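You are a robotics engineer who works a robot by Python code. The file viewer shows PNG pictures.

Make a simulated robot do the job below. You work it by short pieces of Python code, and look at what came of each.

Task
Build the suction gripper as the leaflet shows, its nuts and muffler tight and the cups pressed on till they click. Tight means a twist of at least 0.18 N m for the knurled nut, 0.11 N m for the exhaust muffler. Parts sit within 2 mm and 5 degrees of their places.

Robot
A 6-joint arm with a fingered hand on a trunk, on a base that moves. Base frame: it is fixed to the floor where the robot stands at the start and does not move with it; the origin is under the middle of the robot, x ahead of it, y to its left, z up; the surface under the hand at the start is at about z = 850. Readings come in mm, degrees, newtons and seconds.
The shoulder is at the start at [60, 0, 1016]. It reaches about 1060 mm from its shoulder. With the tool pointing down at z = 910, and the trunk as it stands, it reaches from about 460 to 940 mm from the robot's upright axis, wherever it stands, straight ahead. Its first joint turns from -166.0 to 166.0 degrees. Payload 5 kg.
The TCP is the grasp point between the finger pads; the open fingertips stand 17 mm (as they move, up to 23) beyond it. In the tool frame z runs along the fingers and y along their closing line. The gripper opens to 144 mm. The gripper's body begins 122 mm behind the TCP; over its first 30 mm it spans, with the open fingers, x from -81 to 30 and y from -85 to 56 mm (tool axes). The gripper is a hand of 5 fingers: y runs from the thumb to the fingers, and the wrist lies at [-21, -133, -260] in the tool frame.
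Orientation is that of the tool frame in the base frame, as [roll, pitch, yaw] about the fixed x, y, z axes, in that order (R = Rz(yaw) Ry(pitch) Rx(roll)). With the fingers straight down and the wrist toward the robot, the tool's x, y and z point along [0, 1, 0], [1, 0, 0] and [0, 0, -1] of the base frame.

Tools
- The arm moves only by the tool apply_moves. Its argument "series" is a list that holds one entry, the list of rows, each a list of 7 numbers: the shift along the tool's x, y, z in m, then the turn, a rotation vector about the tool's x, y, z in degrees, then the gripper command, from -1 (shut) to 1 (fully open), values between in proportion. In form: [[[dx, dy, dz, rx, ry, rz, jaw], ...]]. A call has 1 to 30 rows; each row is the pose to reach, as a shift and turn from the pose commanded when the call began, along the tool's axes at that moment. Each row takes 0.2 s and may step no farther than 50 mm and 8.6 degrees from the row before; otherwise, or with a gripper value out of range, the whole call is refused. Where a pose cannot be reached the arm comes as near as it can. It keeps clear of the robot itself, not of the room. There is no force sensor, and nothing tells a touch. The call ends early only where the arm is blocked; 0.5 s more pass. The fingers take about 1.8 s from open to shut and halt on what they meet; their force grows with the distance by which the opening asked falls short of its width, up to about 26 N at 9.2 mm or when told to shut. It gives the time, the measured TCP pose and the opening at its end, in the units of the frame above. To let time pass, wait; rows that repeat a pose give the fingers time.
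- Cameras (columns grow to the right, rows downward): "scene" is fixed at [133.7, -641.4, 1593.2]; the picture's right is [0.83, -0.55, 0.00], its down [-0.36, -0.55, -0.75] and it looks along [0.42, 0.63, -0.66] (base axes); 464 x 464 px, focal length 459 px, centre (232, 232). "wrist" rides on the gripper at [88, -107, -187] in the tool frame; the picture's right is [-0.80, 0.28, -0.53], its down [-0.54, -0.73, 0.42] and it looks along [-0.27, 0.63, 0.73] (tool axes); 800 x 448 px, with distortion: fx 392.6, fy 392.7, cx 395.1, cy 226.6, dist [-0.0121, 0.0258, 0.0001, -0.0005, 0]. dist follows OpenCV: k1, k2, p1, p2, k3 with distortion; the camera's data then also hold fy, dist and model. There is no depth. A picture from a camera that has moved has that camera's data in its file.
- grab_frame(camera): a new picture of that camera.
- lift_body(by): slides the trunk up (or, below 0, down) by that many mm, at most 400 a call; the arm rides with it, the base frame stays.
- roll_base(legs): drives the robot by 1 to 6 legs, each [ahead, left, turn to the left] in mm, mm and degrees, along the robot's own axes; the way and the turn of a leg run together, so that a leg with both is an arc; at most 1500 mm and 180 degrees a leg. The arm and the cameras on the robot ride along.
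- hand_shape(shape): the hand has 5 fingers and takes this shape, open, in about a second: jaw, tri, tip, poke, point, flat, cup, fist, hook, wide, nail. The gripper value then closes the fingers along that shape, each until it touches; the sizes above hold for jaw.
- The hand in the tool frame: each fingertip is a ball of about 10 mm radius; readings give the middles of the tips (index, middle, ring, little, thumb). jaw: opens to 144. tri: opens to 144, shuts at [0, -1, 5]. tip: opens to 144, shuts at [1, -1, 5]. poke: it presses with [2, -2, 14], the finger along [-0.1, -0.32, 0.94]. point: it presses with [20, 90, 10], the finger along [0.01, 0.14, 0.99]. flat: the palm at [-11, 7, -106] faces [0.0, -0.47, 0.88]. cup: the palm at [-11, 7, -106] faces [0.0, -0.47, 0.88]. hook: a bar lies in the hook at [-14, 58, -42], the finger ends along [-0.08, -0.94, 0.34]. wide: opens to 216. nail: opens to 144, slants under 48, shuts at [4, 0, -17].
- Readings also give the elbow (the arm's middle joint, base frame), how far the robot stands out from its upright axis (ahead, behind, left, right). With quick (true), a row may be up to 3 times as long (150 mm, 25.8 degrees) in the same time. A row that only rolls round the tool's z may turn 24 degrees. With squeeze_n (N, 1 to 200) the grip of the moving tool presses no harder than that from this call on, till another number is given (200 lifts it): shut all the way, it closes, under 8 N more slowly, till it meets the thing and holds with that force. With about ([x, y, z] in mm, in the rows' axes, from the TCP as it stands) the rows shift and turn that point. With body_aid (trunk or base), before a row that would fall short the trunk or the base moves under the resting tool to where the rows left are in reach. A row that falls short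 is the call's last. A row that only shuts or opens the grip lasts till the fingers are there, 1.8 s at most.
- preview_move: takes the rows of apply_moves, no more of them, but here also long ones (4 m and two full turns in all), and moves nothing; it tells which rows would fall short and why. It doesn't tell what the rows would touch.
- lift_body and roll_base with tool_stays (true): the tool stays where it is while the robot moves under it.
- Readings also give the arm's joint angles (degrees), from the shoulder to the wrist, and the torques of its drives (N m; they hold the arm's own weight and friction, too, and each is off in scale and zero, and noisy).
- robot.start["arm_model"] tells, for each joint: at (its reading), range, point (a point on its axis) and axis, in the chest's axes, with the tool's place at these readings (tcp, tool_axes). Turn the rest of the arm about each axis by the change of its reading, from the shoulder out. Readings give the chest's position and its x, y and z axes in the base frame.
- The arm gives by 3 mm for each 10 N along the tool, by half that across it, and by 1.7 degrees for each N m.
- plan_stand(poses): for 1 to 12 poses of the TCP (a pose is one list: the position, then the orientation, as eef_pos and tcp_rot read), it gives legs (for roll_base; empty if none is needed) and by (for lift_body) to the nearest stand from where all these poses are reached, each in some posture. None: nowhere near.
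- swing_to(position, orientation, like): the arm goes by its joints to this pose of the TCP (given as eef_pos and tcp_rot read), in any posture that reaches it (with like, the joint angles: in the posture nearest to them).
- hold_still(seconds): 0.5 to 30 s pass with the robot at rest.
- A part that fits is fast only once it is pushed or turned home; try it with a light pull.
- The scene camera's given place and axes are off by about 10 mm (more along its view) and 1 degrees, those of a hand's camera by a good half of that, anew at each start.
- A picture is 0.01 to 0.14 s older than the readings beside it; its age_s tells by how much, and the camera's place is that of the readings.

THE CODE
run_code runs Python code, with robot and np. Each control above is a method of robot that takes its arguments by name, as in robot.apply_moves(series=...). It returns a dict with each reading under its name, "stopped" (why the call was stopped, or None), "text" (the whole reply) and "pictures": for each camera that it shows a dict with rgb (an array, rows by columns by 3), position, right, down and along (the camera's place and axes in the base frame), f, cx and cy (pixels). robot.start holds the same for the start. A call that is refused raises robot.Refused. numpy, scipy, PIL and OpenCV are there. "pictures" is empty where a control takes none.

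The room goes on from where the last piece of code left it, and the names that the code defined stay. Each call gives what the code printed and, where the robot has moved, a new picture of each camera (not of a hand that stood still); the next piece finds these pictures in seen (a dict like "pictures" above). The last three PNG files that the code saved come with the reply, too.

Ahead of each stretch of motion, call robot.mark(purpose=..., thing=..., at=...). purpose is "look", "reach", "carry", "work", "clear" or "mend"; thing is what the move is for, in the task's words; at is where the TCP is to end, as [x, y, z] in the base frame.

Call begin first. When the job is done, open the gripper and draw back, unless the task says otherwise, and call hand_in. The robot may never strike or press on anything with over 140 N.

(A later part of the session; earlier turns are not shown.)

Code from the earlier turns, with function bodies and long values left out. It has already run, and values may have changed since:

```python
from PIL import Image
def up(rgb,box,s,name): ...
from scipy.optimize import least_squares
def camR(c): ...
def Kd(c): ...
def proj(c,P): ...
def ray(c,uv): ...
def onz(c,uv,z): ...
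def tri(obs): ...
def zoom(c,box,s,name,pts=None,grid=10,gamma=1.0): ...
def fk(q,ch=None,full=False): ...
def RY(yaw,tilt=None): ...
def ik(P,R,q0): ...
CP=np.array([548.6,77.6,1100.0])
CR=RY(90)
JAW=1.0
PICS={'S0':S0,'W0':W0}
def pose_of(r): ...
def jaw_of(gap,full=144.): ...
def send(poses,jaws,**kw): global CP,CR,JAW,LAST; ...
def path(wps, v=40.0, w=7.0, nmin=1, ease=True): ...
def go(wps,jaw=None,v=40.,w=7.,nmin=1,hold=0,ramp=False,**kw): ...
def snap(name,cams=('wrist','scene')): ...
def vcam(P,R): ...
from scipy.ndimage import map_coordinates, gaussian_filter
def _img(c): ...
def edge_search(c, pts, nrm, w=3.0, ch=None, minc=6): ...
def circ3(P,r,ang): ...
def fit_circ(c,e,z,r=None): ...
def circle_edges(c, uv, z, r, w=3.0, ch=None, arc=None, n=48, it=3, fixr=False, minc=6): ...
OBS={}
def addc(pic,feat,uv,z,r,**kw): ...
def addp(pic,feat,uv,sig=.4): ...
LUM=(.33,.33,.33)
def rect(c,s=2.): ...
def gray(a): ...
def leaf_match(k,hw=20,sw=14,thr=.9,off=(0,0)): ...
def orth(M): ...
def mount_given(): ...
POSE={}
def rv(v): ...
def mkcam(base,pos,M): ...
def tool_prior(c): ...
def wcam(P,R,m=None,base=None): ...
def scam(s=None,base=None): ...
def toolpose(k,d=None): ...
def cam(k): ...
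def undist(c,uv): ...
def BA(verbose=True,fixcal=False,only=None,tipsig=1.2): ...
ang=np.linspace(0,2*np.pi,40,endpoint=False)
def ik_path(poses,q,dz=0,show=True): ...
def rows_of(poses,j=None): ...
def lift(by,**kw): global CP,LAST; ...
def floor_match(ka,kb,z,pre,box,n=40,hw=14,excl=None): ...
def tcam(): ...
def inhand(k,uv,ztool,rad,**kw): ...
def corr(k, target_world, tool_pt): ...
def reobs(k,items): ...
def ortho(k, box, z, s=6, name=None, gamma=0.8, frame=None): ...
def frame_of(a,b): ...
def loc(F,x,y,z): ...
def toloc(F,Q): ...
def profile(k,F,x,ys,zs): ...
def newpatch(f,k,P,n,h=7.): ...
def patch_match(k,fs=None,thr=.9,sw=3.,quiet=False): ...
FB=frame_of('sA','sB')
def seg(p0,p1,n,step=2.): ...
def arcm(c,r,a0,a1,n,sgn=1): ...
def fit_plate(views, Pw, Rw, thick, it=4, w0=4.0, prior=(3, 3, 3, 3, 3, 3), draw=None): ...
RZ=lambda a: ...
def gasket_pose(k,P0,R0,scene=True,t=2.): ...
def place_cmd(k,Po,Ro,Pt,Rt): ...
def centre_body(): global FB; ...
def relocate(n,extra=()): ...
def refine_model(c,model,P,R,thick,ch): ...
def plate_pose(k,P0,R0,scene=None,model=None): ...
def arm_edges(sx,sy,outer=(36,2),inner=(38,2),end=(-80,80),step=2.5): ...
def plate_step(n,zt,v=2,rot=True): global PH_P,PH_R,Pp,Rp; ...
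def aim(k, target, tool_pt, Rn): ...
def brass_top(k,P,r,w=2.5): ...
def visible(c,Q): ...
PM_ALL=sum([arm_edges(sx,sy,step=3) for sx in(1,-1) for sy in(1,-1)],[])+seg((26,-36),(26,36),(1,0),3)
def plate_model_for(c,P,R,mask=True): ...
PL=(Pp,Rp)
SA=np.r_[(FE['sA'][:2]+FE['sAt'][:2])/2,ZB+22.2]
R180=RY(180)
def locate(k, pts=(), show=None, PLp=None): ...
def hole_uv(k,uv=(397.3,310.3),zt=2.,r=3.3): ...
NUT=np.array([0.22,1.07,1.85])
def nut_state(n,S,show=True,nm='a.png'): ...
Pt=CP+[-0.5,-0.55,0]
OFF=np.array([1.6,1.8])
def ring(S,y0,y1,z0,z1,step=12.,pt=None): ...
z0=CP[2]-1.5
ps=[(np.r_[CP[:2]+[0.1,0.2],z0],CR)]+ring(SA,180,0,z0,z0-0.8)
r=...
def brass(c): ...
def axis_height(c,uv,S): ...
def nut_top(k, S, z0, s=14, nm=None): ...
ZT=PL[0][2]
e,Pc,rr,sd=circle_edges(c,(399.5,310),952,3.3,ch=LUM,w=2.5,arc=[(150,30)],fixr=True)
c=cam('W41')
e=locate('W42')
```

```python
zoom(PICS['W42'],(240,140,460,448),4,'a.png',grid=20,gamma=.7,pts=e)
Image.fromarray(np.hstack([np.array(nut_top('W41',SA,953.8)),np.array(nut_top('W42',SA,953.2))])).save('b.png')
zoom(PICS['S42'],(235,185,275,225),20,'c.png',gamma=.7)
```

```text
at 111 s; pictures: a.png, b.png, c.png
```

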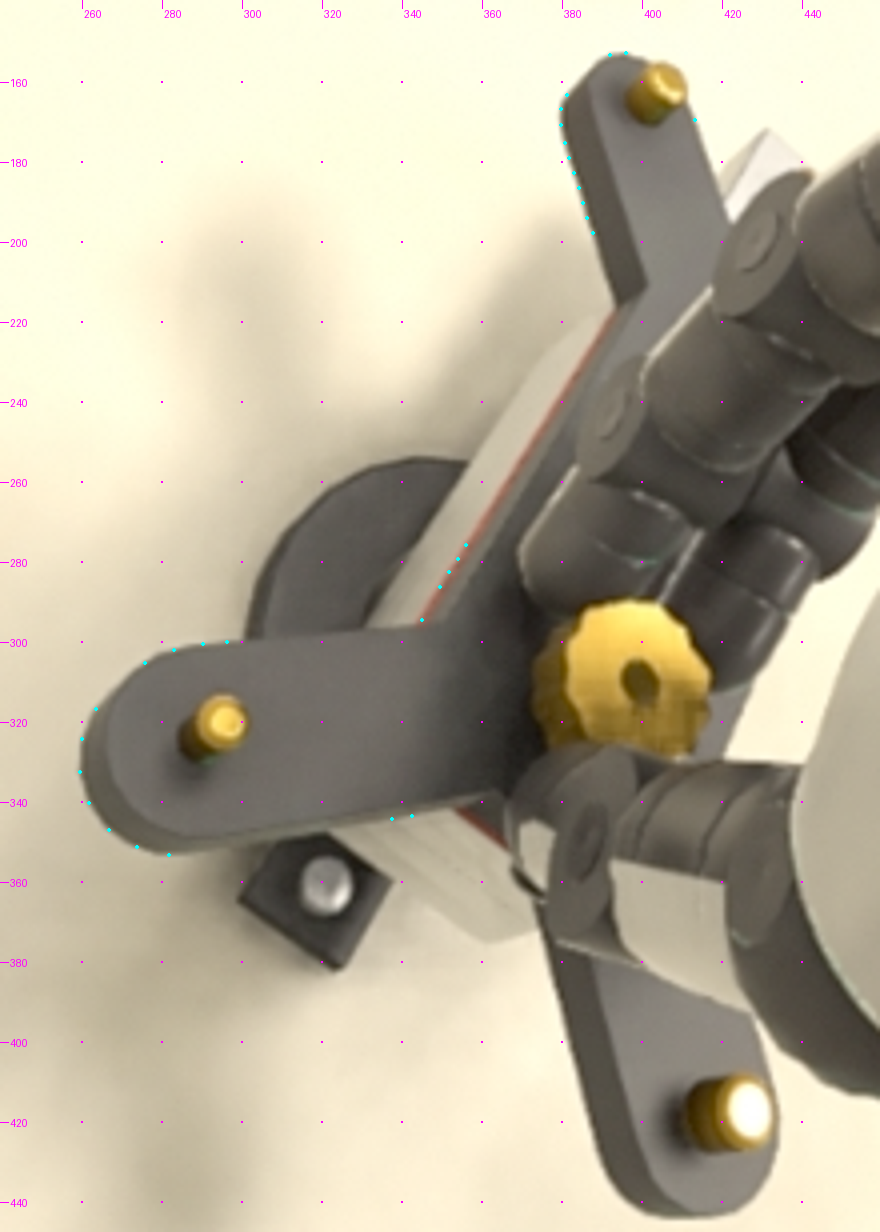

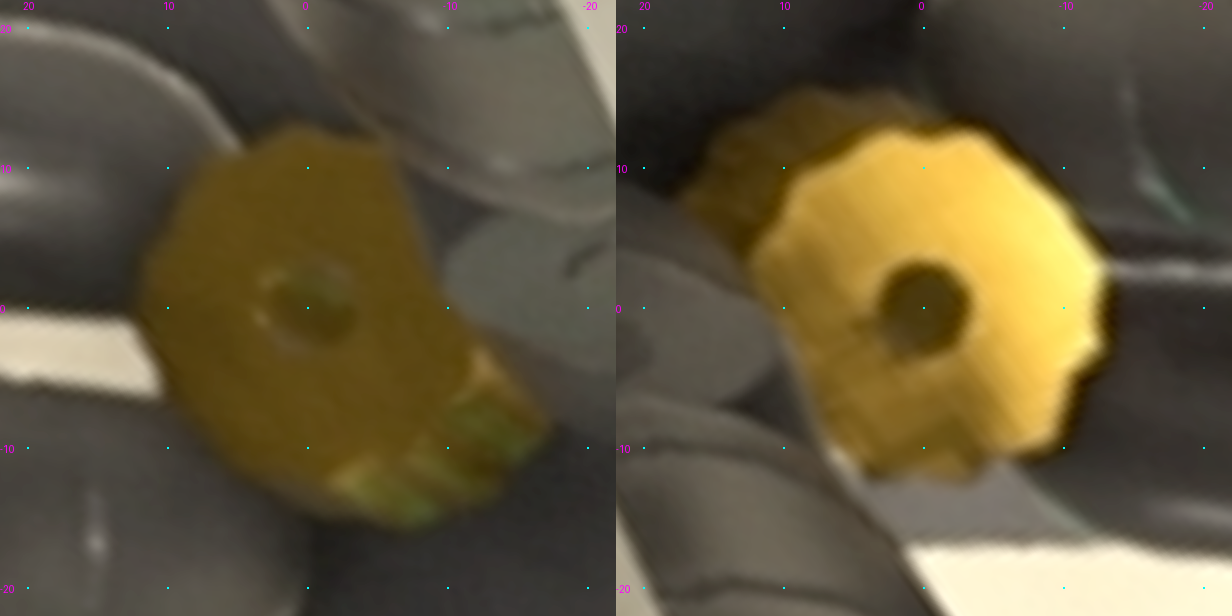

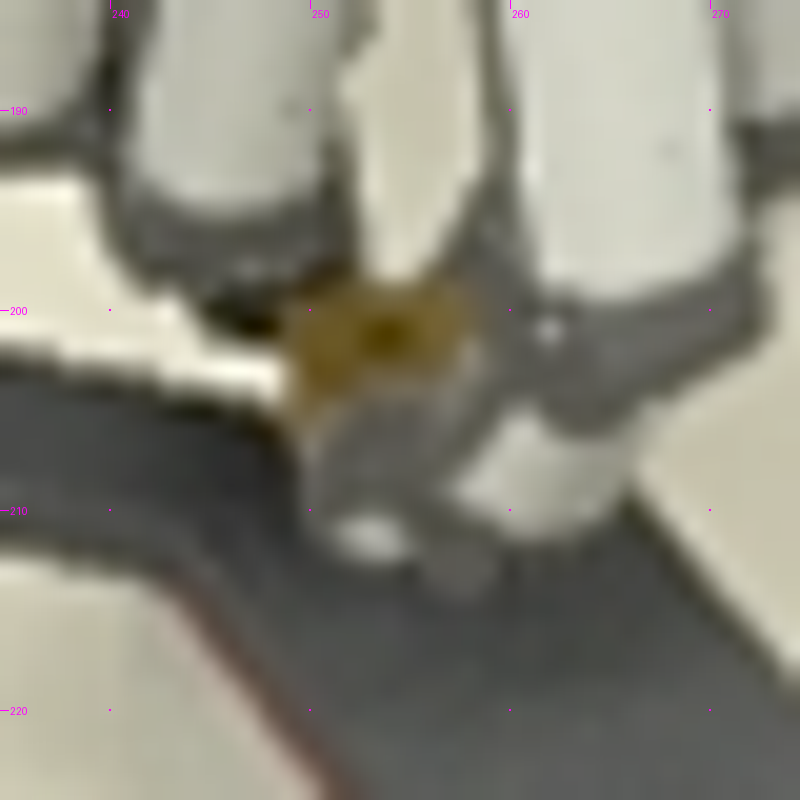

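```python
def plate_model_for(c,P,R,mask=True):
    m=PM_ALL+seg((-26,-36),(-26,36),(-1,0),3); Q=np.array([P+R@np.r_[p,-6] for p,n in m]); ok=visible(c,Q) if mask else np.ones(len(m),bool)
    im=_img(c); out=[]
    for (p,n),o in zip(m,ok):
        if not o: continue
        face=(c['position']-(P+R@np.r_[p,0]))@(R@np.r_[n,0])>0
        if face and abs(p[0])<30 and abs(p[1])<62: continue
        if min(np.linalg.norm(np.abs(p)-[46,78]),99)<14 and not face and (c['position']-P)[2]<1.2*np.linalg.norm((c['position']-P-R@np.r_[p,0])[:2]): continue
        u=proj(c,[P+R@np.r_[p+n*3.5,-12*face],P+R@np.r_[p-n*3,-12*face]])
        if u.min()<1 or u[:,0].max()>im.shape[1]-2 or u[:,1].max()>im.shape[0]-2: continue
        a,b=[im[int(round(v)),int(round(x))] for x,v in u]
        if a.mean()>1.6*b.mean() and b.max()-b.min()<.25*b.mean()+6: out.append((p,n))
    return out
HANDPOLY=np.array([(362,262),(380,215),(420,160),(510,110),(800,100),(800,448),(470,448),(440,410),(365,385),(355,350),(362,325)],np.int32)
def nut_meas(n,S,z0,nm='b.png'):
    k='W'+n; locate(k); c=cam(k); P,R=toolpose(k)
    B=dict(c); B['fl']=np.repeat(brass(PICS[k])[...,None],3,2)
    # hole: dark against the brass top
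    try:
        e,Pc,rr,sd=circle_edges(c,proj(c,np.r_[S[:2],z0])[0],z0,3.3,ch=None,w=2,fixr=True,minc=4); h=axis_height(c,proj(c,Pc)[0],S)
    except Exception: h=(np.nan,np.nan); sd=9
    print(n,'nut top over plate',round(h[0]-ZT,2),'side',np.round(h[1],2),'sd',round(sd,2),'TCP over plate',round(P[2]-ZT,2),'TCP-axis',(P-S)[:2],'pose-cmd',P-PICS[k]['cmd'][0],'yaw',round(np.degrees(np.arctan2(R[1,0],R[0,0])),1))
    return h[0]
nut_meas('42',SA,953.2); nut_meas('41',SA,953.8)
def yaw_now(): return np.degrees(np.arctan2(CR[1,0],CR[0,0]))
def regrip(S,yfrom,yto,z,sq,gap=34,pt=(0,1.0)):
    r=send([(CP,CR)],[jaw_of(gap)])
    ps=ring(S,yfrom,yto,CP[2]+.3,z,step=20,pt=np.array(pt)); r=send(ps,[JAW]*len(ps))
    r=send([(CP,CR)]*3,[-1]*3,squeeze_n=sq); print(r['fingertips']); return r
def stroke(S,y0,y1,dz,step=12,pt=(0,1.0)):
    ps=ring(S,y0,y1,CP[2],CP[2]+dz,step=step,pt=np.array(pt)); r=send(ps,[-1]*len(ps)); print(r['fingertips'],r['joint torques']); return r
ZG=ZT+18.6-1.7
r=regrip(SA,0,185,ZG,10); snap('43',('wrist',)); h=nut_meas('43',SA,953.)
r=stroke(SA,185,-40,-0.4); snap('44'); h=nut_meas('44',SA,952.5)
zoom(PICS['W43'],(340,260,450,380),7,'a.png',gamma=.7); zoom(PICS['W44'],(340,260,450,380),7,'b.png',gamma=.7)
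```

```text
W42 located [-0.15  0.19 -0.2   0.09  0.02  0.09 -0.22] n 35 rms 0.24
42 nut top over plate 18.31 side -0.03 sd 0.08 TCP over plate 19.24 TCP-axis [0.52 1.51] pose-cmd [-0.86 -1.36  2.23] yaw 0.0
W41 located [ 0.35  0.38  0.7   0.   -0.    0.   -0.32] n 33 rms 0.09
41 nut top over plate 18.54 side -0.8 sd 0.25 TCP over plate 21.45 TCP-axis [-0.19 -1.74] pose-cmd [-1.97 -2.16  2.14] yaw -179.9
t 112.6 stop None pos [629.3  25.1 954.4] err [-1.14 -1.35  2.5 ] roterr [-0.1  0.   0. ] gap 33.9
t 116.0 stop None pos [629.5  22.2 953.9] err [-1.24 -2.18  2.11] roterr [-0.1  -0.01  0.1 ] gap 34.7
t 117.9 stop None pos [628.7  21.4 953. ] err [-2.04 -2.98  1.21] roterr [-0.11  0.09  0.1 ] gap 17.2
[[11.9, 18.2, 6.0], [-13.4, 18.2, 5.0], [-35.6, -8.7, -89.8], [-50.9, -10.5, -98.1], [-0.6, -20.4, 3.9]]
W43 located [ 0.15  0.33  0.88 -0.   -0.   -0.5  -0.28] n 35 rms 0.11
43 nut top over plate 17.98 side 0.71 sd 0.24 TCP over plate 18.26 TCP-axis [ 0.46 -1.59] pose-cmd [-1.23 -2.39  1.36] yaw -175.4
t 122.7 stop None pos [628.6  25.4 953.8] err [-2.7  -0.74  2.41] roterr [-0.56 -0.05 -0.  ] gap 16.4
[[11.9, 18.2, 6.0], [-13.4, 18.2, 5.0], [-35.8, -7.3, -93.6], [-52.4, -7.9, -100.6], [-0.6, -20.4, 3.9]] [0.13, -31.01, 0.07, -13.02, -1.44, 0.18, 0.1]
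W44 located [ 0.59 -0.44 -1.17 -0.01  0.03 -0.47 -0.3 ] n 57 rms 0.19
44 nut top over plate 17.44 side 0.07 sd 0.04 TCP over plate 17.43 TCP-axis [1.12 0.84] pose-cmd [-1.12 -1.73  0.93] yaw -40.4
at 123 s; pictures: scene, wrist, a.png, b.png
```

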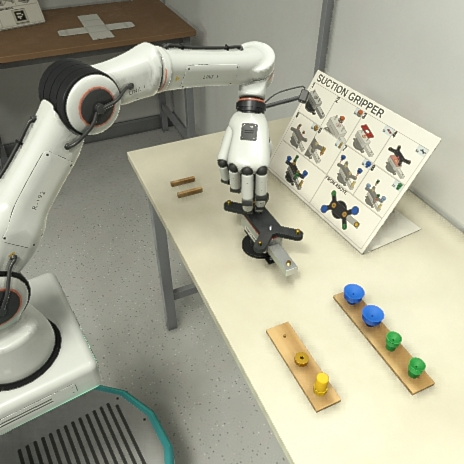

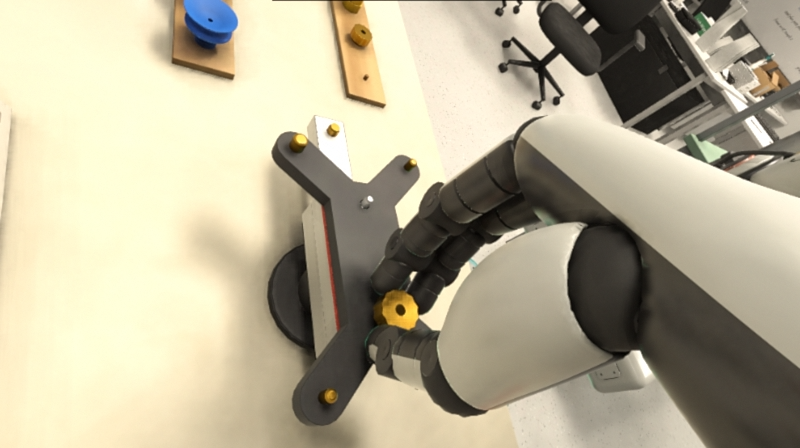

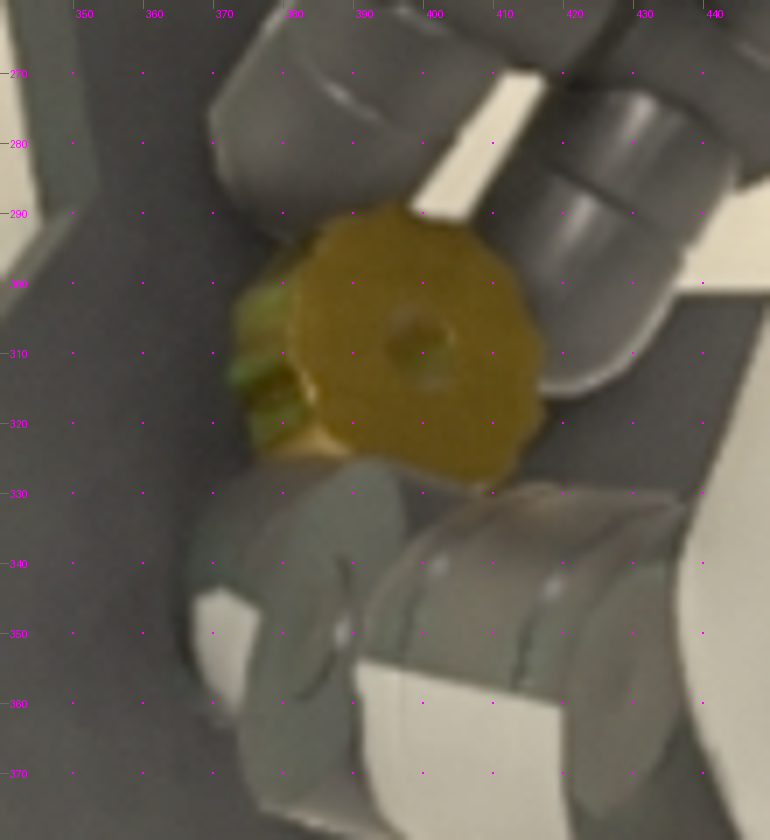

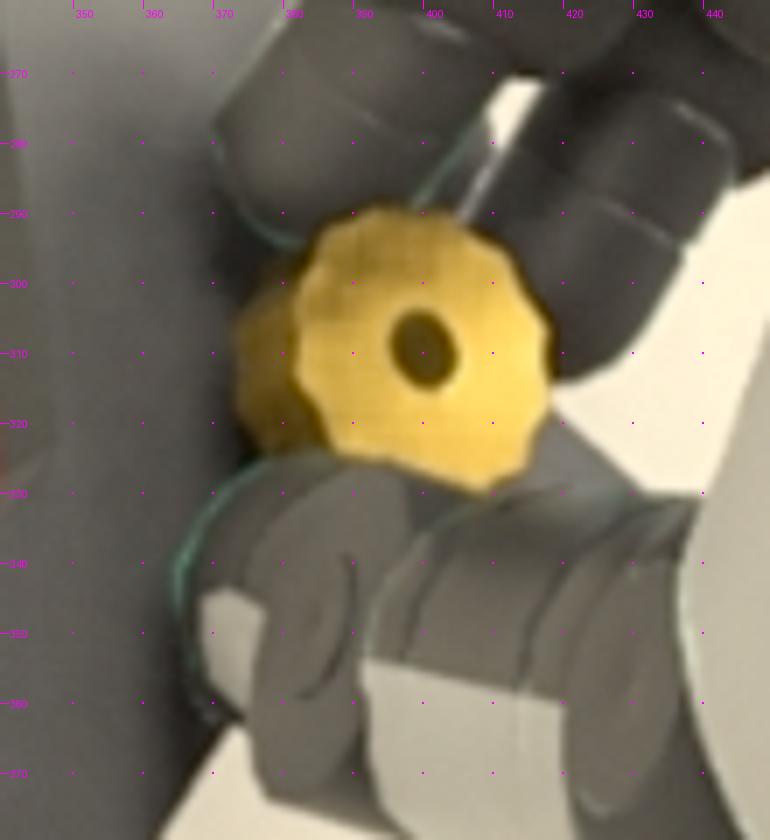

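```python
def locate(k,pts=(),PLp=None,free=(.3,.3,.5),quiet=False):
    # correct the tool pose of wrist picture k from the seated plate's outline; the plate may shift within its clearance
    global PLNOW
    Pw0,Rw0=PL if PLp is None else PLp; x=np.r_[np.zeros(6),-.26,0,0,0]
    def pl(x): return Pw0+[x[7],x[8],0],RZ(x[9])@Rw0
    for it in range(3):
        Pw,Rw=pl(x); c=wcam(*toolpose(k,x[:6]),base=PICS[k]); c['fl']=_img(PICS[k]); model=plate_model_for(c,Pw,Rw)
        m=np.array([np.r_[p,0] for p,_ in model]); n=np.array([np.r_[q,0] for _,q in model])
        face=((c['position']-(Pw+m@Rw.T))*(n@Rw.T)).sum(1)>0; m[face,2]=-12; t=np.c_[-n[:,1],n[:,0],0*n[:,0]]
        Q=Pw+m@Rw.T; u=proj(c,Q); tt=proj(c,Q+.2*t@Rw.T)-u; nn=np.c_[tt[:,1],-tt[:,0]]; nn/=np.linalg.norm(nn,axis=1)[:,None]
        nn*=np.sign((nn*(proj(c,Q+.2*n@Rw.T)-u)).sum(1))[:,None]
        e=edge_search(c,u,nn,4 if it==0 else 2,LUM); ok=~np.isnan(e[:,0]); m,nn,e=m[ok],nn[ok],e[ok]
        def f(x):
            Pw,Rw=pl(x); c=wcam(*toolpose(k,x[:6])); r=[(((proj(c,Pw+m@Rw.T)-e)*nn).sum(1)+x[6])/.3,x[:6]/[.6,.6,.6,.08,.08,.08],[(x[6]+.26)/.1],x[7:]/np.array(free)]
            for Pq,uv in pts: r.append((proj(c,Pq)[0]-uv)/.3)
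            return np.concatenate(r)
        o=least_squares(f,x,loss='soft_l1'); x=o.x
    POSE[k]=x[:6]; PLNOW=pl(x)
    if not quiet: print(k,'located',x,'n',len(m),'rms',round(o.fun[:len(m)].std()*.3,2))
    return e
def pair(a,b,box=(350,270,440,350),s=7,nm='a.png'):
    Image.fromarray(np.hstack([np.array(zoom(PICS[k],box,s,'/tmp/x.jpg',gamma=.7)) for k in(a,b)])).save(nm)
nut_meas('44',SA,952.5)
PTN=(-0.6,1.0)
r=regrip(SA,-40,185,ZT+18.2-1.5,10,pt=PTN); snap('45',('wrist',)); h=nut_meas('45',SA,952.3)
r=stroke(SA,185,-40,-0.3,pt=PTN); snap('46'); h=nut_meas('46',SA,951.8)
pair('W45','W46')
```

```text
W44 located [ 0.23 -0.31 -1.12  0.01  0.03 -0.01 -0.3  -0.05  0.07  0.48] n 57 rms 0.19
44 nut top over plate 17.92 side -0.11 sd 0.04 TCP over plate 17.48 TCP-axis [0.76 0.97] pose-cmd [-1.48 -1.6   0.98] yaw -39.9
t 124.1 stop None pos [628.4  25.9 953.7] err [-2.9  -0.24  2.31] roterr [-0.17  0.27  0.2 ] gap 34.5
t 128.0 stop None pos [629.2  23.5 953.6] err [-0.95 -0.83  2.01] roterr [ 0.21 -0.08 -0.1 ] gap 34.6
t 129.9 stop None pos [629.2  23.2 953.2] err [-0.95 -1.13  1.61] roterr [ 0.19  0.12 -0.2 ] gap 18.3
[[13.0, 16.3, 4.4], [-12.4, 16.9, 5.4], [-35.1, -9.2, -89.7], [-50.8, -9.8, -96.6], [-0.2, -20.9, 4.2]]
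W45 located [-0.61  0.    0.56 -0.01  0.   -0.01 -0.31  0.11 -0.    0.19] n 35 rms 0.12
45 nut top over plate 17.2 side -0.9 sd 0.23 TCP over plate 18.36 TCP-axis [-0.26 -1.13] pose-cmd [-1.35 -1.88  1.66] yaw -175.2
t 134.8 stop None pos [631.   25.7 952.2] err [-0.76 -0.06  0.91] roterr [ 0.02 -0.28 -0.4 ] gap 18.3
[[12.1, 16.8, 5.0], [-13.8, 17.7, 6.0], [-36.3, -6.1, -92.5], [-53.4, -6.2, -99.6], [-1.0, -19.6, 4.2]] [-0.78, -31.64, -0.73, -12.64, -1.02, 0.51, 0.1]
W46 located [-0.62 -0.42  0.22 -0.01  0.03 -0.01 -0.33  0.12  0.09  0.18] n 57 rms 0.22
46 nut top over plate 16.98 side 0.0 sd 0.03 TCP over plate 17.32 TCP-axis [1.23 0.56] pose-cmd [-1.47 -1.62  0.92] yaw -40.4
at 135 s; pictures: scene, wrist, a.png
```

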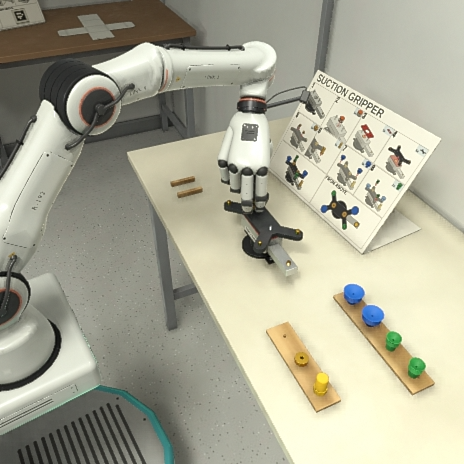

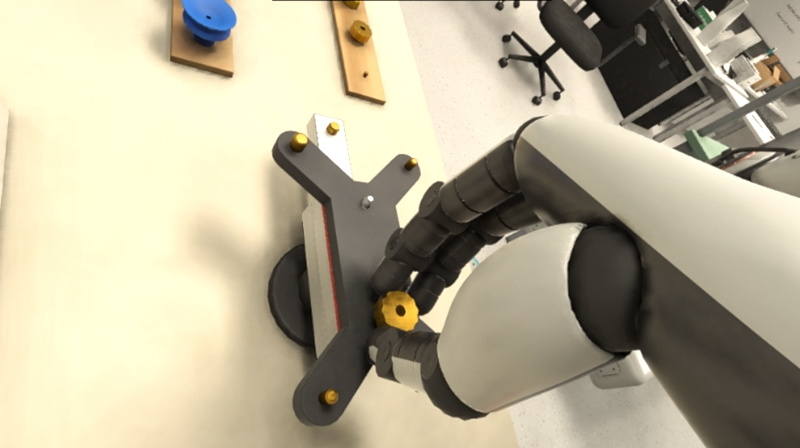

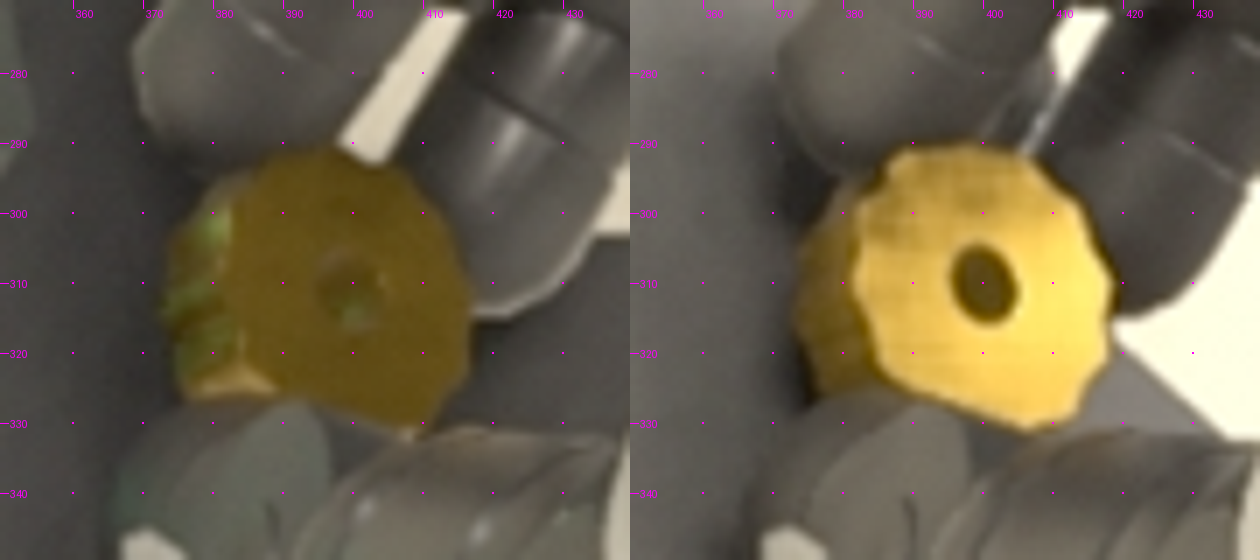

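```python
def lobes(n,S,ztop,verbose=True):
    k='W'+n; c=cam(k); P,R=toolpose(k); B=gaussian_filter(brass(PICS[k]),.3); Lm=_img(PICS[k]).mean(2)
    yaw=np.arctan2(R[1,0],R[0,0]); cdir=np.arctan2(*(c['position']-S)[1::-1])
    th=cdir+np.radians(np.arange(95,232,1.5)) if False else cdir+np.radians(np.arange(0,360,1.5)); rs=np.arange(9.5,15.5,.05); out=[]
    for a in th:
        u=proj(c,np.c_[S[0]+rs*np.cos(a),S[1]+rs*np.sin(a),np.full(len(rs),ztop)])
        im=_img(PICS[k]); v=np.stack([map_coordinates(im[...,j],[u[:,1],u[:,0]],order=1) for j in range(3)],1)
        g=np.linalg.norm(v[16:]-v[:-16],axis=1); i=int(g.argmax()); out.append((a,rs[i+8],g[i]))
    o=np.array(out); rel=np.degrees(o[:,0]-cdir)%360
    ok=(o[:,2]>14)&(o[:,1]>10.8)&(o[:,1]<14.3)&((rel>75)|(rel<0))
    a=o[ok,0]; A=np.c_[np.ones(len(a)),np.cos(a),np.sin(a),np.cos(12*a),np.sin(12*a)]
    s=least_squares(lambda x:A@x-o[ok,1],[12.4,0,0,0,0],loss='soft_l1',f_scale=.15).x
    ph=np.degrees(np.arctan2(s[4],s[3]))/12
    if verbose: print(n,'r',round(s[0],2),'off',s[1:3],'amp',round(np.hypot(*s[3:]),2),'phase world',round(ph%30,1),'phase in hand',round((ph-np.degrees(yaw))%30,1),'n',ok.sum())
    return ph%30,(ph-np.degrees(yaw))%30
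for n,h in(('39',None),('41',18.8),('42',18.3),('43',18.3),('44',17.9),('45',17.7),('46',17.)):
    if h: locate('W'+n,quiet=True); lobes(n,SA,ZT+h)
```

```text
41 r 12.81 off [-0.29 -0.66] amp 0.29 phase world 26.9 phase in hand 26.8 n 104
42 r 12.47 off [ 0.15 -0.  ] amp 0.31 phase world 5.6 phase in hand 5.7 n 189
43 r 12.69 off [-0.06 -0.55] amp 0.51 phase world 6.5 phase in hand 1.5 n 124
44 r 12.41 off [-0.08  0.13] amp 0.34 phase world 29.0 phase in hand 8.9 n 189
45 r 12.5 off [ 0.25 -0.28] amp 0.43 phase world 29.6 phase in hand 24.8 n 103
46 r 12.48 off [0.01 0.1 ] amp 0.36 phase world 20.7 phase in hand 1.1 n 189
at 135 s; pictures: none, as the robot has not moved
```

```python
r=regrip(SA,-40,185,ZT+18.0-1.5,16,pt=PTN); snap('47',('wrist',)); h=nut_meas('47',SA,952.); lobes('47',SA,ZT+17)
r=stroke(SA,185,95,-0.1,pt=PTN); snap('48'); h=nut_meas('48',SA,951.5); lobes('48',SA,ZT+16.6)
pair('W47','W48')
```

```text
t 136.3 stop None pos [630.2  24.7 952.7] err [-1.56 -1.06  1.41] roterr [ 0.02 -0.28 -0.1 ] gap 33.1
t 140.2 stop None pos [629.   23.8 952.3] err [-1.15 -0.53  0.91] roterr [ 0.03 -0.3   0.  ] gap 33.2
t 141.7 stop None pos [629.1  22.6 952. ] err [-1.05 -1.73  0.61] roterr [-0.11  0.09 -0.2 ] gap 14.0
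[[11.6, 15.2, 5.3], [-12.1, 14.3, 4.7], [-35.2, -10.1, -84.8], [-49.9, -10.3, -93.3], [0.2, -18.2, 4.5]]
W47 located [-0.63  0.36  0.21  0.    0.   -0.01 -0.27  0.12 -0.08  0.44] n 35 rms 0.11
47 nut top over plate 17.85 side -0.42 sd 0.43 TCP over plate 17.87 TCP-axis [-0.04 -1.37] pose-cmd [-1.13 -2.12  1.37] yaw -175.2
47 r 12.77 off [ 0.26 -0.73] amp 0.36 phase world 21.2 phase in hand 16.4 n 60
t 143.9 stop None pos [627.5  22.9 951.6] err [-2.11 -2.99  0.31] roterr [0.38 0.23 0.  ] gap 13.3
[[12.8, 13.9, 4.7], [-13.5, 11.9, 3.7], [-35.9, -6.2, -92.7], [-52.0, -7.0, -100.4], [-1.3, -16.7, 3.3]] [-2.13, -22.43, -0.09, -17.11, 0.83, -2.21, 0.28]
W48 located [-0.17  0.67  0.04  0.   -0.   -0.01 -0.23  0.04 -0.12  0.46] n 41 rms 0.13
48 nut top over plate 16.46 side -0.22 sd 0.22 TCP over plate 16.28 TCP-axis [-1.15 -1.06] pose-cmd [-1.7  -3.37 -0.12] yaw 94.9
48 r 12.65 off [-0.09  0.03] amp 0.42 phase world 28.2 phase in hand 23.3 n 87
at 144 s; pictures: scene, wrist, a.png
```

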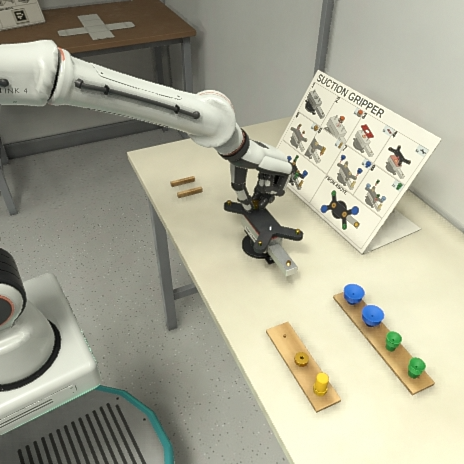

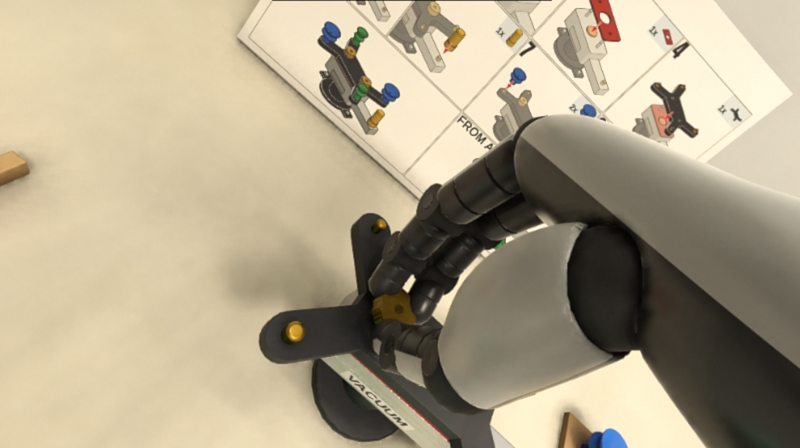

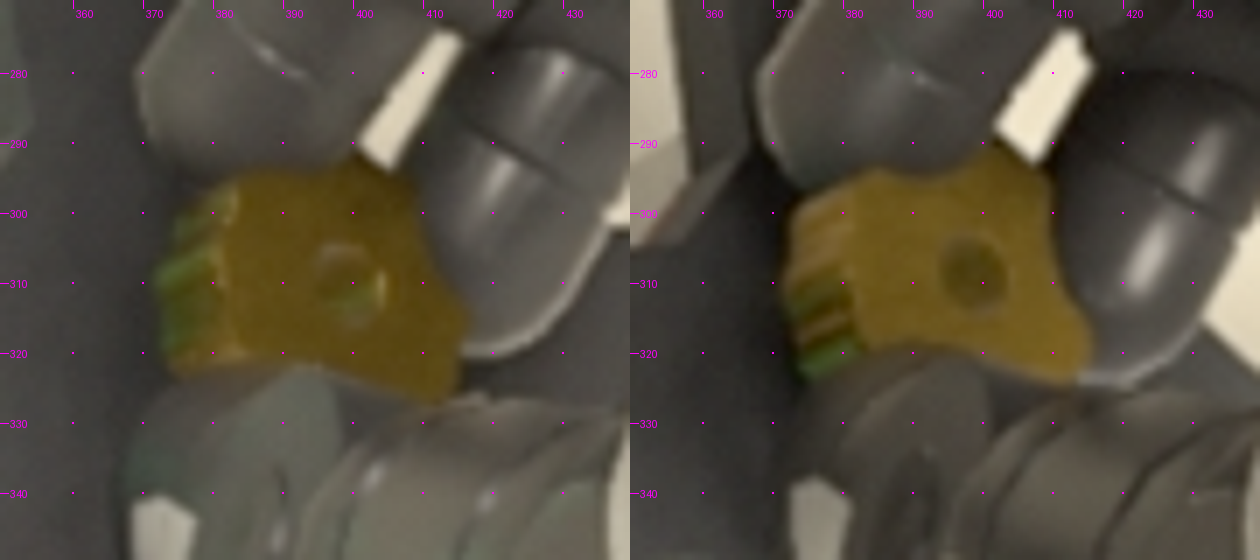

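```python
r=stroke(SA,95,35,0.1,pt=PTN); snap('49'); h=nut_meas('49',SA,951.5); lobes('49',SA,ZT+16.4)
pair('W48','W49')
```

```text
t 145.6 stop None pos [629.8  24.4 951.6] err [-0.77 -2.14  0.21] roterr [ 0.06 -0.08 -0.1 ] gap 13.2
[[12.8, 13.9, 4.7], [-12.3, 11.1, 4.2], [-35.9, -6.2, -92.7], [-52.0, -7.0, -100.4], [0.6, -16.0, 3.0]] [-2.14, -23.85, -0.23, -17.05, -2.09, -1.46, 0.46]
W49 located [-0.7   0.42  0.48 -0.01 -0.   -0.01 -0.31  0.12 -0.09  0.24] n 49 rms 0.12
49 nut top over plate 16.66 side 0.14 sd 0.06 TCP over plate 17.01 TCP-axis [-1.42  0.47] pose-cmd [-2.94 -2.49  0.51] yaw 34.9
49 r 12.2 off [-0.14 -0.01] amp 0.29 phase world 24.8 phase in hand 20.0 n 74
at 146 s; pictures: scene, wrist, a.png
```

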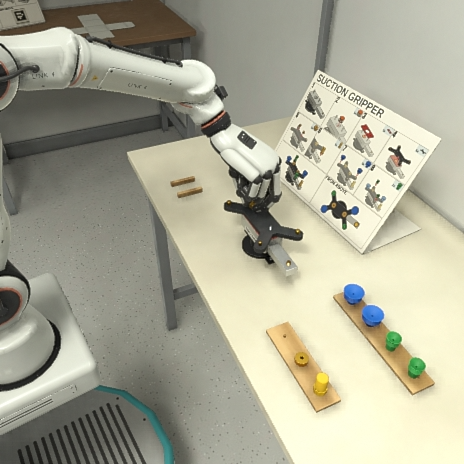

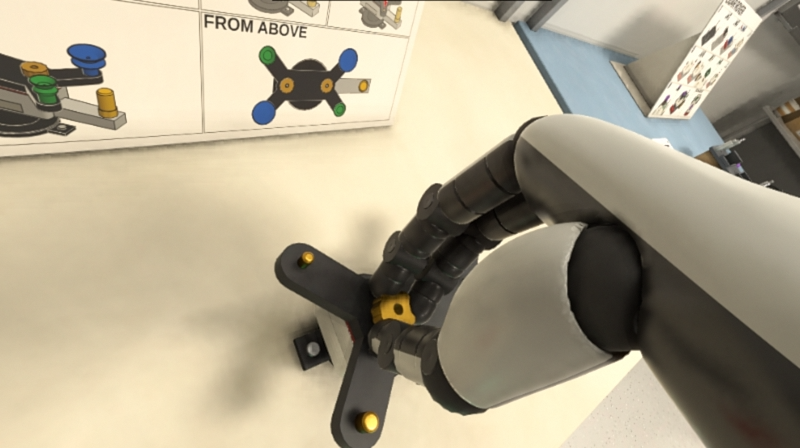

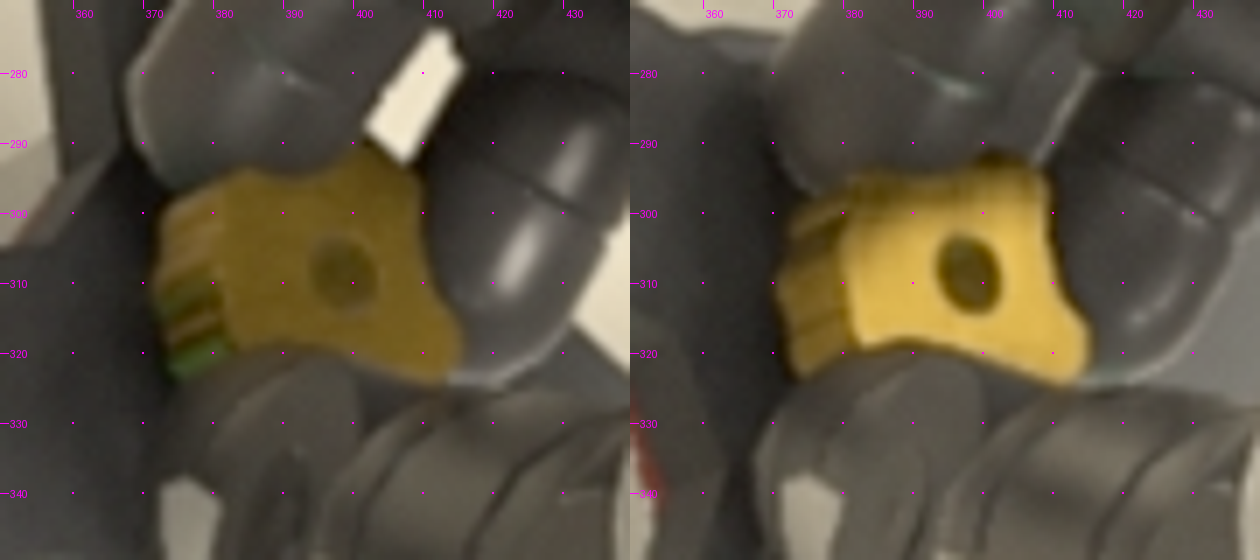

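```python
r=stroke(SA,35,-40,0.,pt=PTN); snap('50'); h=nut_meas('50',SA,951.3); lobes('50',SA,ZT+16.2)
pair('W49','W50')
```

```text
t 147.4 stop None pos [629.1  25.5 951.5] err [-2.66 -0.26  0.11] roterr [-0.35 -0.1  -0.  ] gap 12.4
[[12.8, 13.9, 4.7], [-12.3, 11.1, 4.2], [-35.9, -6.2, -92.7], [-52.0, -7.0, -100.4], [0.6, -16.0, 3.0]] [1.0, -31.08, 0.3, -14.22, -2.37, -0.56, 0.3]
W50 located [-0.22  0.06 -0.61  0.01  0.04 -0.01 -0.3   0.05 -0.01  0.35] n 58 rms 0.2
50 nut top over plate 16.69 side 0.1 sd 0.05 TCP over plate 16.32 TCP-axis [-0.14  2.1 ] pose-cmd [-2.85 -0.08 -0.18] yaw -40.0
50 r 12.42 off [-0.22 -0.05] amp 0.4 phase world 13.1 phase in hand 23.1 n 93
at 147 s; pictures: scene, wrist, a.png
```

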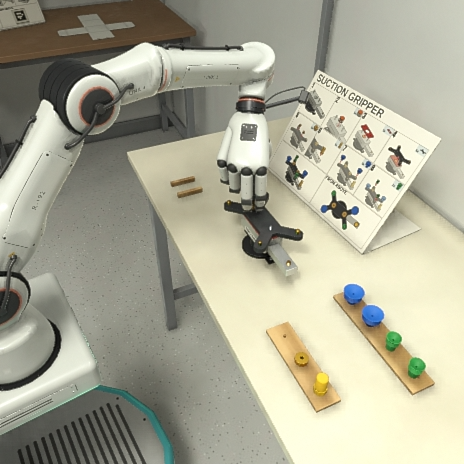

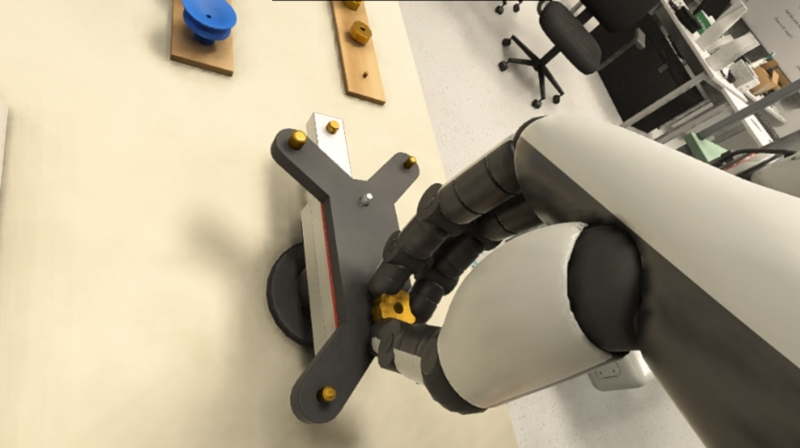

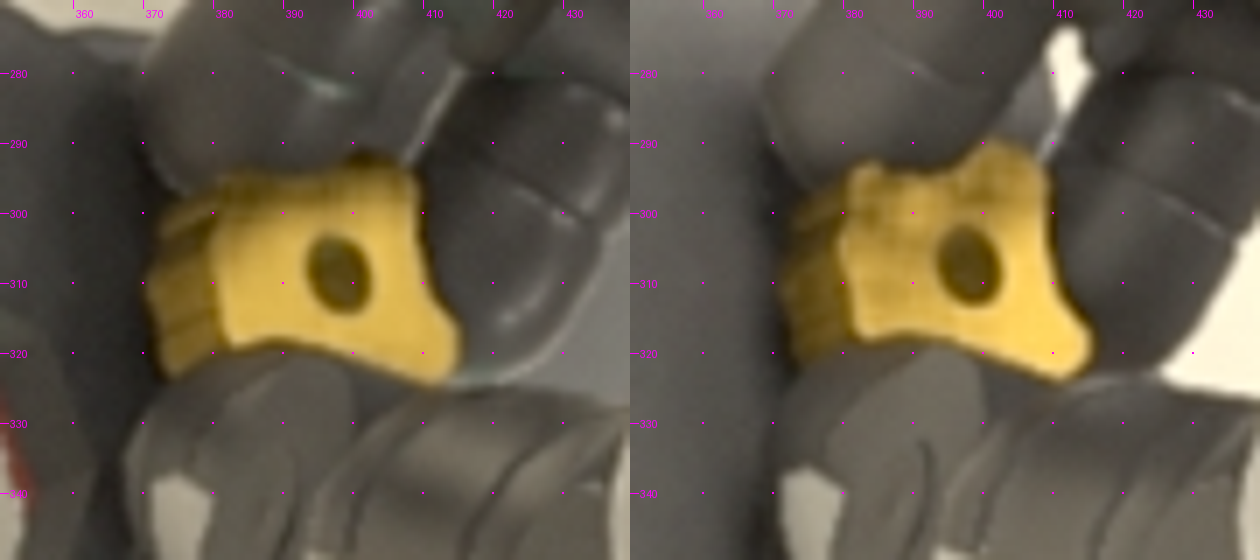

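```python
r=regrip(SA,-40,185,ZT+18.0-1.3,14,pt=PTN); snap('51',('wrist',)); h=nut_meas('51',SA,951.3); lobes('51',SA,ZT+16.3)
r=stroke(SA,185,70,0.,pt=PTN); snap('52'); h=nut_meas('52',SA,951.); lobes('52',SA,ZT+16.1)
pair('W51','W52')
```

```text
t 148.9 stop None pos [629.9  25.  951.9] err [-1.86 -0.76  0.51] roterr [-0.21 -0.09  0.1 ] gap 32.3
t 152.8 stop None pos [628.6  23.9 952.6] err [-1.55 -0.43  1.01] roterr [-0.06 -0.51  0.1 ] gap 32.2
t 154.3 stop None pos [627.1  22.  951.8] err [-3.05 -2.33  0.21] roterr [-0.1  -0.01 -0.1 ] gap 8.4
[[12.8, 10.5, 5.6], [-13.5, 14.8, 6.2], [-35.0, -9.4, -83.5], [-49.6, -9.8, -93.0], [0.3, -16.0, 3.6]]
W51 located [-0.02  0.28  0.76 -0.01 -0.   -0.01 -0.29  0.01 -0.06  0.48] n 35 rms 0.11
51 nut top over plate 17.4 side 0.38 sd 0.13 TCP over plate 18.24 TCP-axis [-1.54 -1.82] pose-cmd [-2.63 -2.57  1.54] yaw -175.1
51 r 12.07 off [-0.12  0.72] amp 0.67 phase world 14.5 phase in hand 9.6 n 50
t 157.1 stop None pos [628.1  27.4 953.6] err [-1.82  1.12  2.01] roterr [-0.01 -0.32 -0.2 ] gap 6.7
[[12.4, 10.2, 5.3], [-13.4, 14.8, 5.7], [-35.9, -6.1, -92.9], [-52.3, -7.6, -100.7], [0.3, -16.0, 3.6]] [2.68, -20.41, -0.15, -16.3, -1.86, -1.12, -0.1]
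W52 located [ 0.35 -0.05 -0.08 -0.01 -0.   -0.   -0.31 -0.08  0.01  0.44] n 39 rms 0.26
52 nut top over plate 15.17 side -0.38 sd 0.29 TCP over plate 17.84 TCP-axis [-1.29  3.02] pose-cmd [-2.16  0.31  1.14] yaw 69.8
52 r 12.29 off [0.1  0.57] amp 0.51 phase world 27.2 phase in hand 17.4 n 54
at 157 s; pictures: scene, wrist, a.png
```

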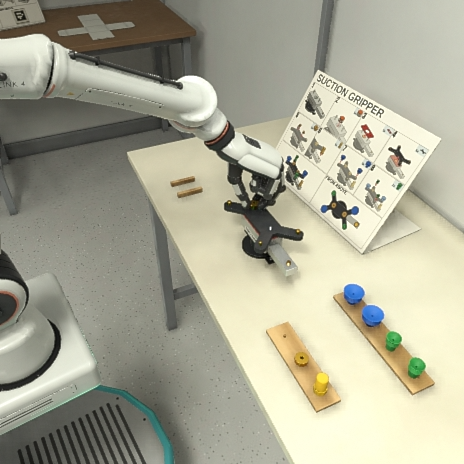

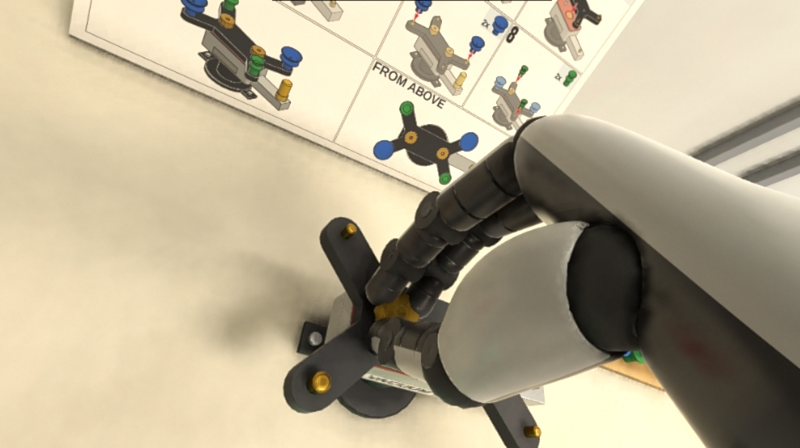

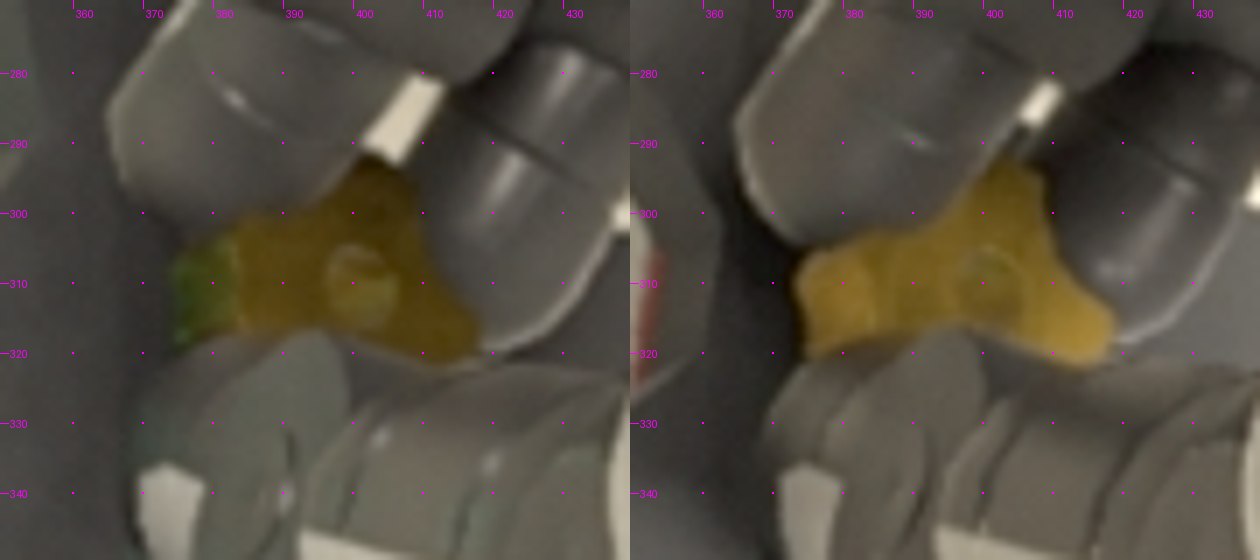

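```python
r=stroke(SA,70,-40,0.,pt=PTN); snap('53'); h=nut_meas('53',SA,951.); lobes('53',SA,ZT+16.)
pair('W52','W53')
```

```text
t 159.6 stop None pos [631.1  24.3 952.9] err [-0.66 -1.46  1.31] roterr [-0.68 -0.34 -0.4 ] gap 6.6
[[12.4, 10.2, 5.3], [-13.4, 14.8, 5.7], [-35.9, -6.1, -92.9], [-52.3, -7.6, -100.7], [0.3, -16.0, 3.6]] [-0.07, -32.7, -0.04, -11.99, -1.39, 1.27, 0.12]
W53 located [-0.75  0.48  0.05 -0.    0.04 -0.02 -0.33  0.13 -0.1   0.53] n 56 rms 0.22
53 nut top over plate 15.81 side -0.53 sd 0.05 TCP over plate 17.7 TCP-axis [2.09 0.5 ] pose-cmd [-0.61 -1.68  1.  ] yaw -40.4
53 r 12.46 off [0.11 0.62] amp 0.44 phase world 3.3 phase in hand 13.7 n 69
at 160 s; pictures: scene, wrist, a.png
```

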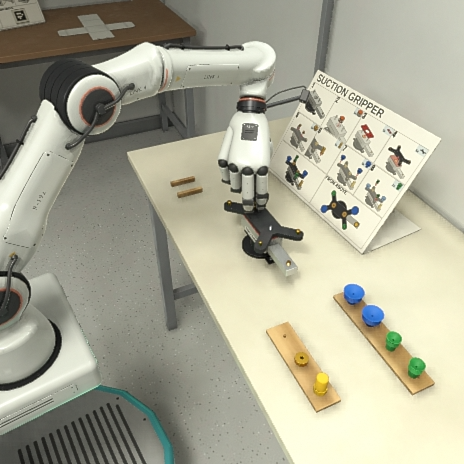

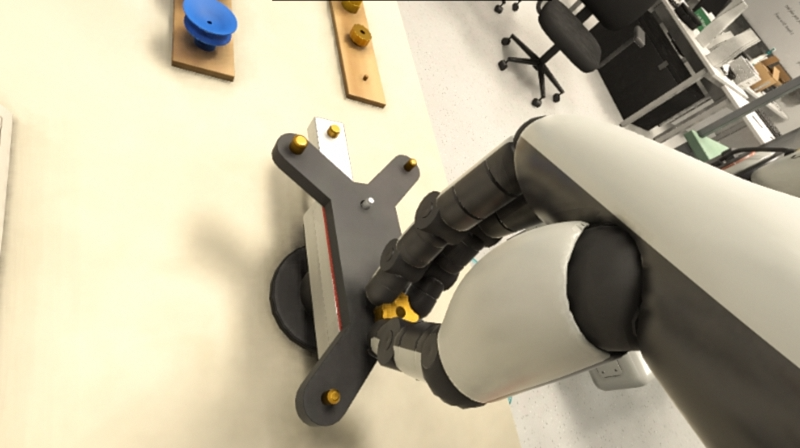

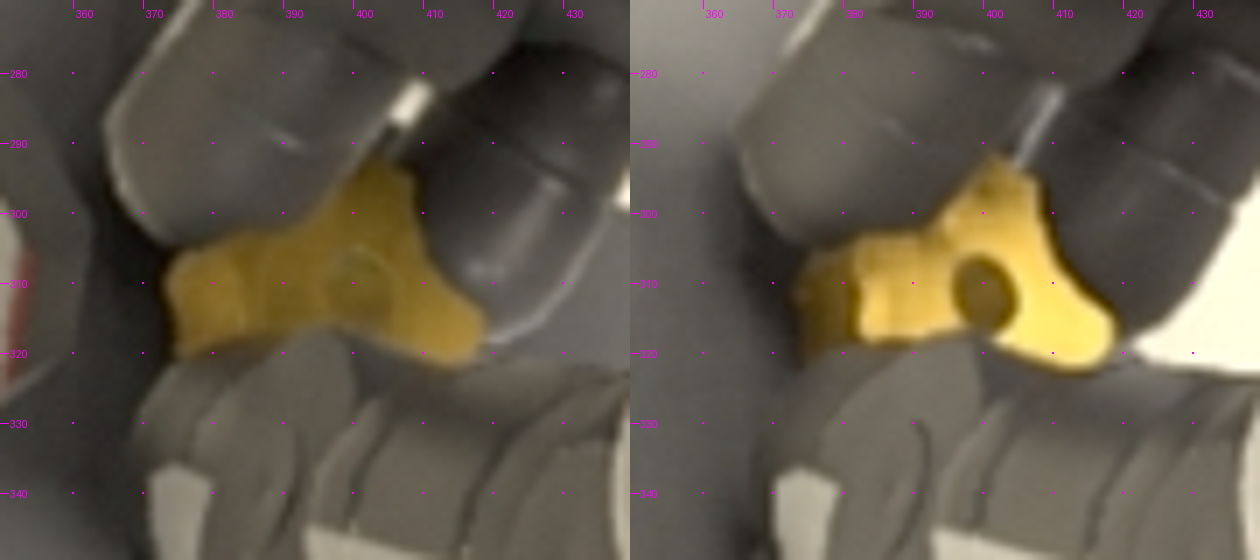

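```python
r=send([(CP,CR)],[jaw_of(33)]); snap('54',('wrist',)); h=nut_meas('54',SA,951.); lobes('54',SA,ZT+16.)
ps=ring(SA,-40,150,CP[2]+.3,ZT+18.0-1.3,step=20,pt=np.array(PTN)); r=send(ps,[JAW]*len(ps))
r=send([(CP,CR)]*3,[-1]*3,squeeze_n=12); print(r['fingertips'])
snap('55',('wrist',)); h=nut_meas('55',SA,951.); lobes('55',SA,ZT+16.)
r=stroke(SA,150,110,0.,pt=PTN,step=8); snap('56'); h=nut_meas('56',SA,951.); lobes('56',SA,ZT+16.)
pair('W55','W56'); zoom(PICS['W54'],(350,270,440,350),7,'b.png',gamma=.7)
```

```text
t 161.0 stop None pos [630.5  24.9 951.9] err [-1.26 -0.86  0.31] roterr [-0.13 -0.15 -0.1 ] gap 33.6
W54 located [-0.57  0.39  0.35 -0.01  0.04 -0.02 -0.33  0.11 -0.09  0.57] n 56 rms 0.2
54 nut top over plate 15.84 side -0.56 sd 0.03 TCP over plate 17.49 TCP-axis [0.93 1.51] pose-cmd [-1.77 -0.67  0.79] yaw -40.1
54 r 12.5 off [-0.07  0.65] amp 0.32 phase world 2.8 phase in hand 12.9 n 187
t 164.3 stop None pos [628.2  23.6 953. ] err [-1.44 -1.21  1.41] roterr [ 0.04 -0.14  0.2 ] gap 33.7
t 166.2 stop None pos [628.4  24.1 952.8] err [-1.24 -0.71  1.21] roterr [0.06 0.31 0.  ] gap 16.0
[[11.9, 16.4, 5.3], [-12.1, 15.8, 5.0], [-35.4, -9.4, -89.8], [-51.4, -10.3, -97.6], [0.2, -19.7, 3.2]]
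W55 located [-0.31 -0.04 -0.08  0.01  0.   -0.01 -0.33  0.07  0.01  0.44] n 34 rms 0.08
55 nut top over plate 15.71 side -0.13 sd 0.18 TCP over plate 17.59 TCP-axis [-0.55 -0.52] pose-cmd [-1.13 -1.76  0.89] yaw 150.0
55 r 12.57 off [-0.15 -0.42] amp 0.34 phase world 4.9 phase in hand 4.9 n 136
t 168.0 stop None pos [628.2  24.7 952.7] err [-1.31 -0.9   1.11] roterr [ 0.1  -0.28  0.2 ] gap 14.8
[[11.9, 16.4, 5.3], [-12.5, 15.3, 5.8], [-36.0, -6.1, -93.2], [-51.6, -7.9, -99.9], [0.2, -19.7, 3.2]] [0.76, -22.22, -1.19, -16.25, 0.7, -1.32, 0.05]
W56 located [ 0.02  0.19  0.15  0.    0.   -0.01 -0.29 -0.   -0.04  0.43] n 30 rms 0.14
56 nut top over plate 15.3 side -0.26 sd 0.15 TCP over plate 17.42 TCP-axis [-0.72 -0.03] pose-cmd [-1.17 -2.05  0.72] yaw 110.2
56 r 12.45 off [-0.57 -0.08] amp 0.43 phase world 28.3 phase in hand 8.1 n 135
at 168 s; pictures: scene, wrist, a.png, b.png
```

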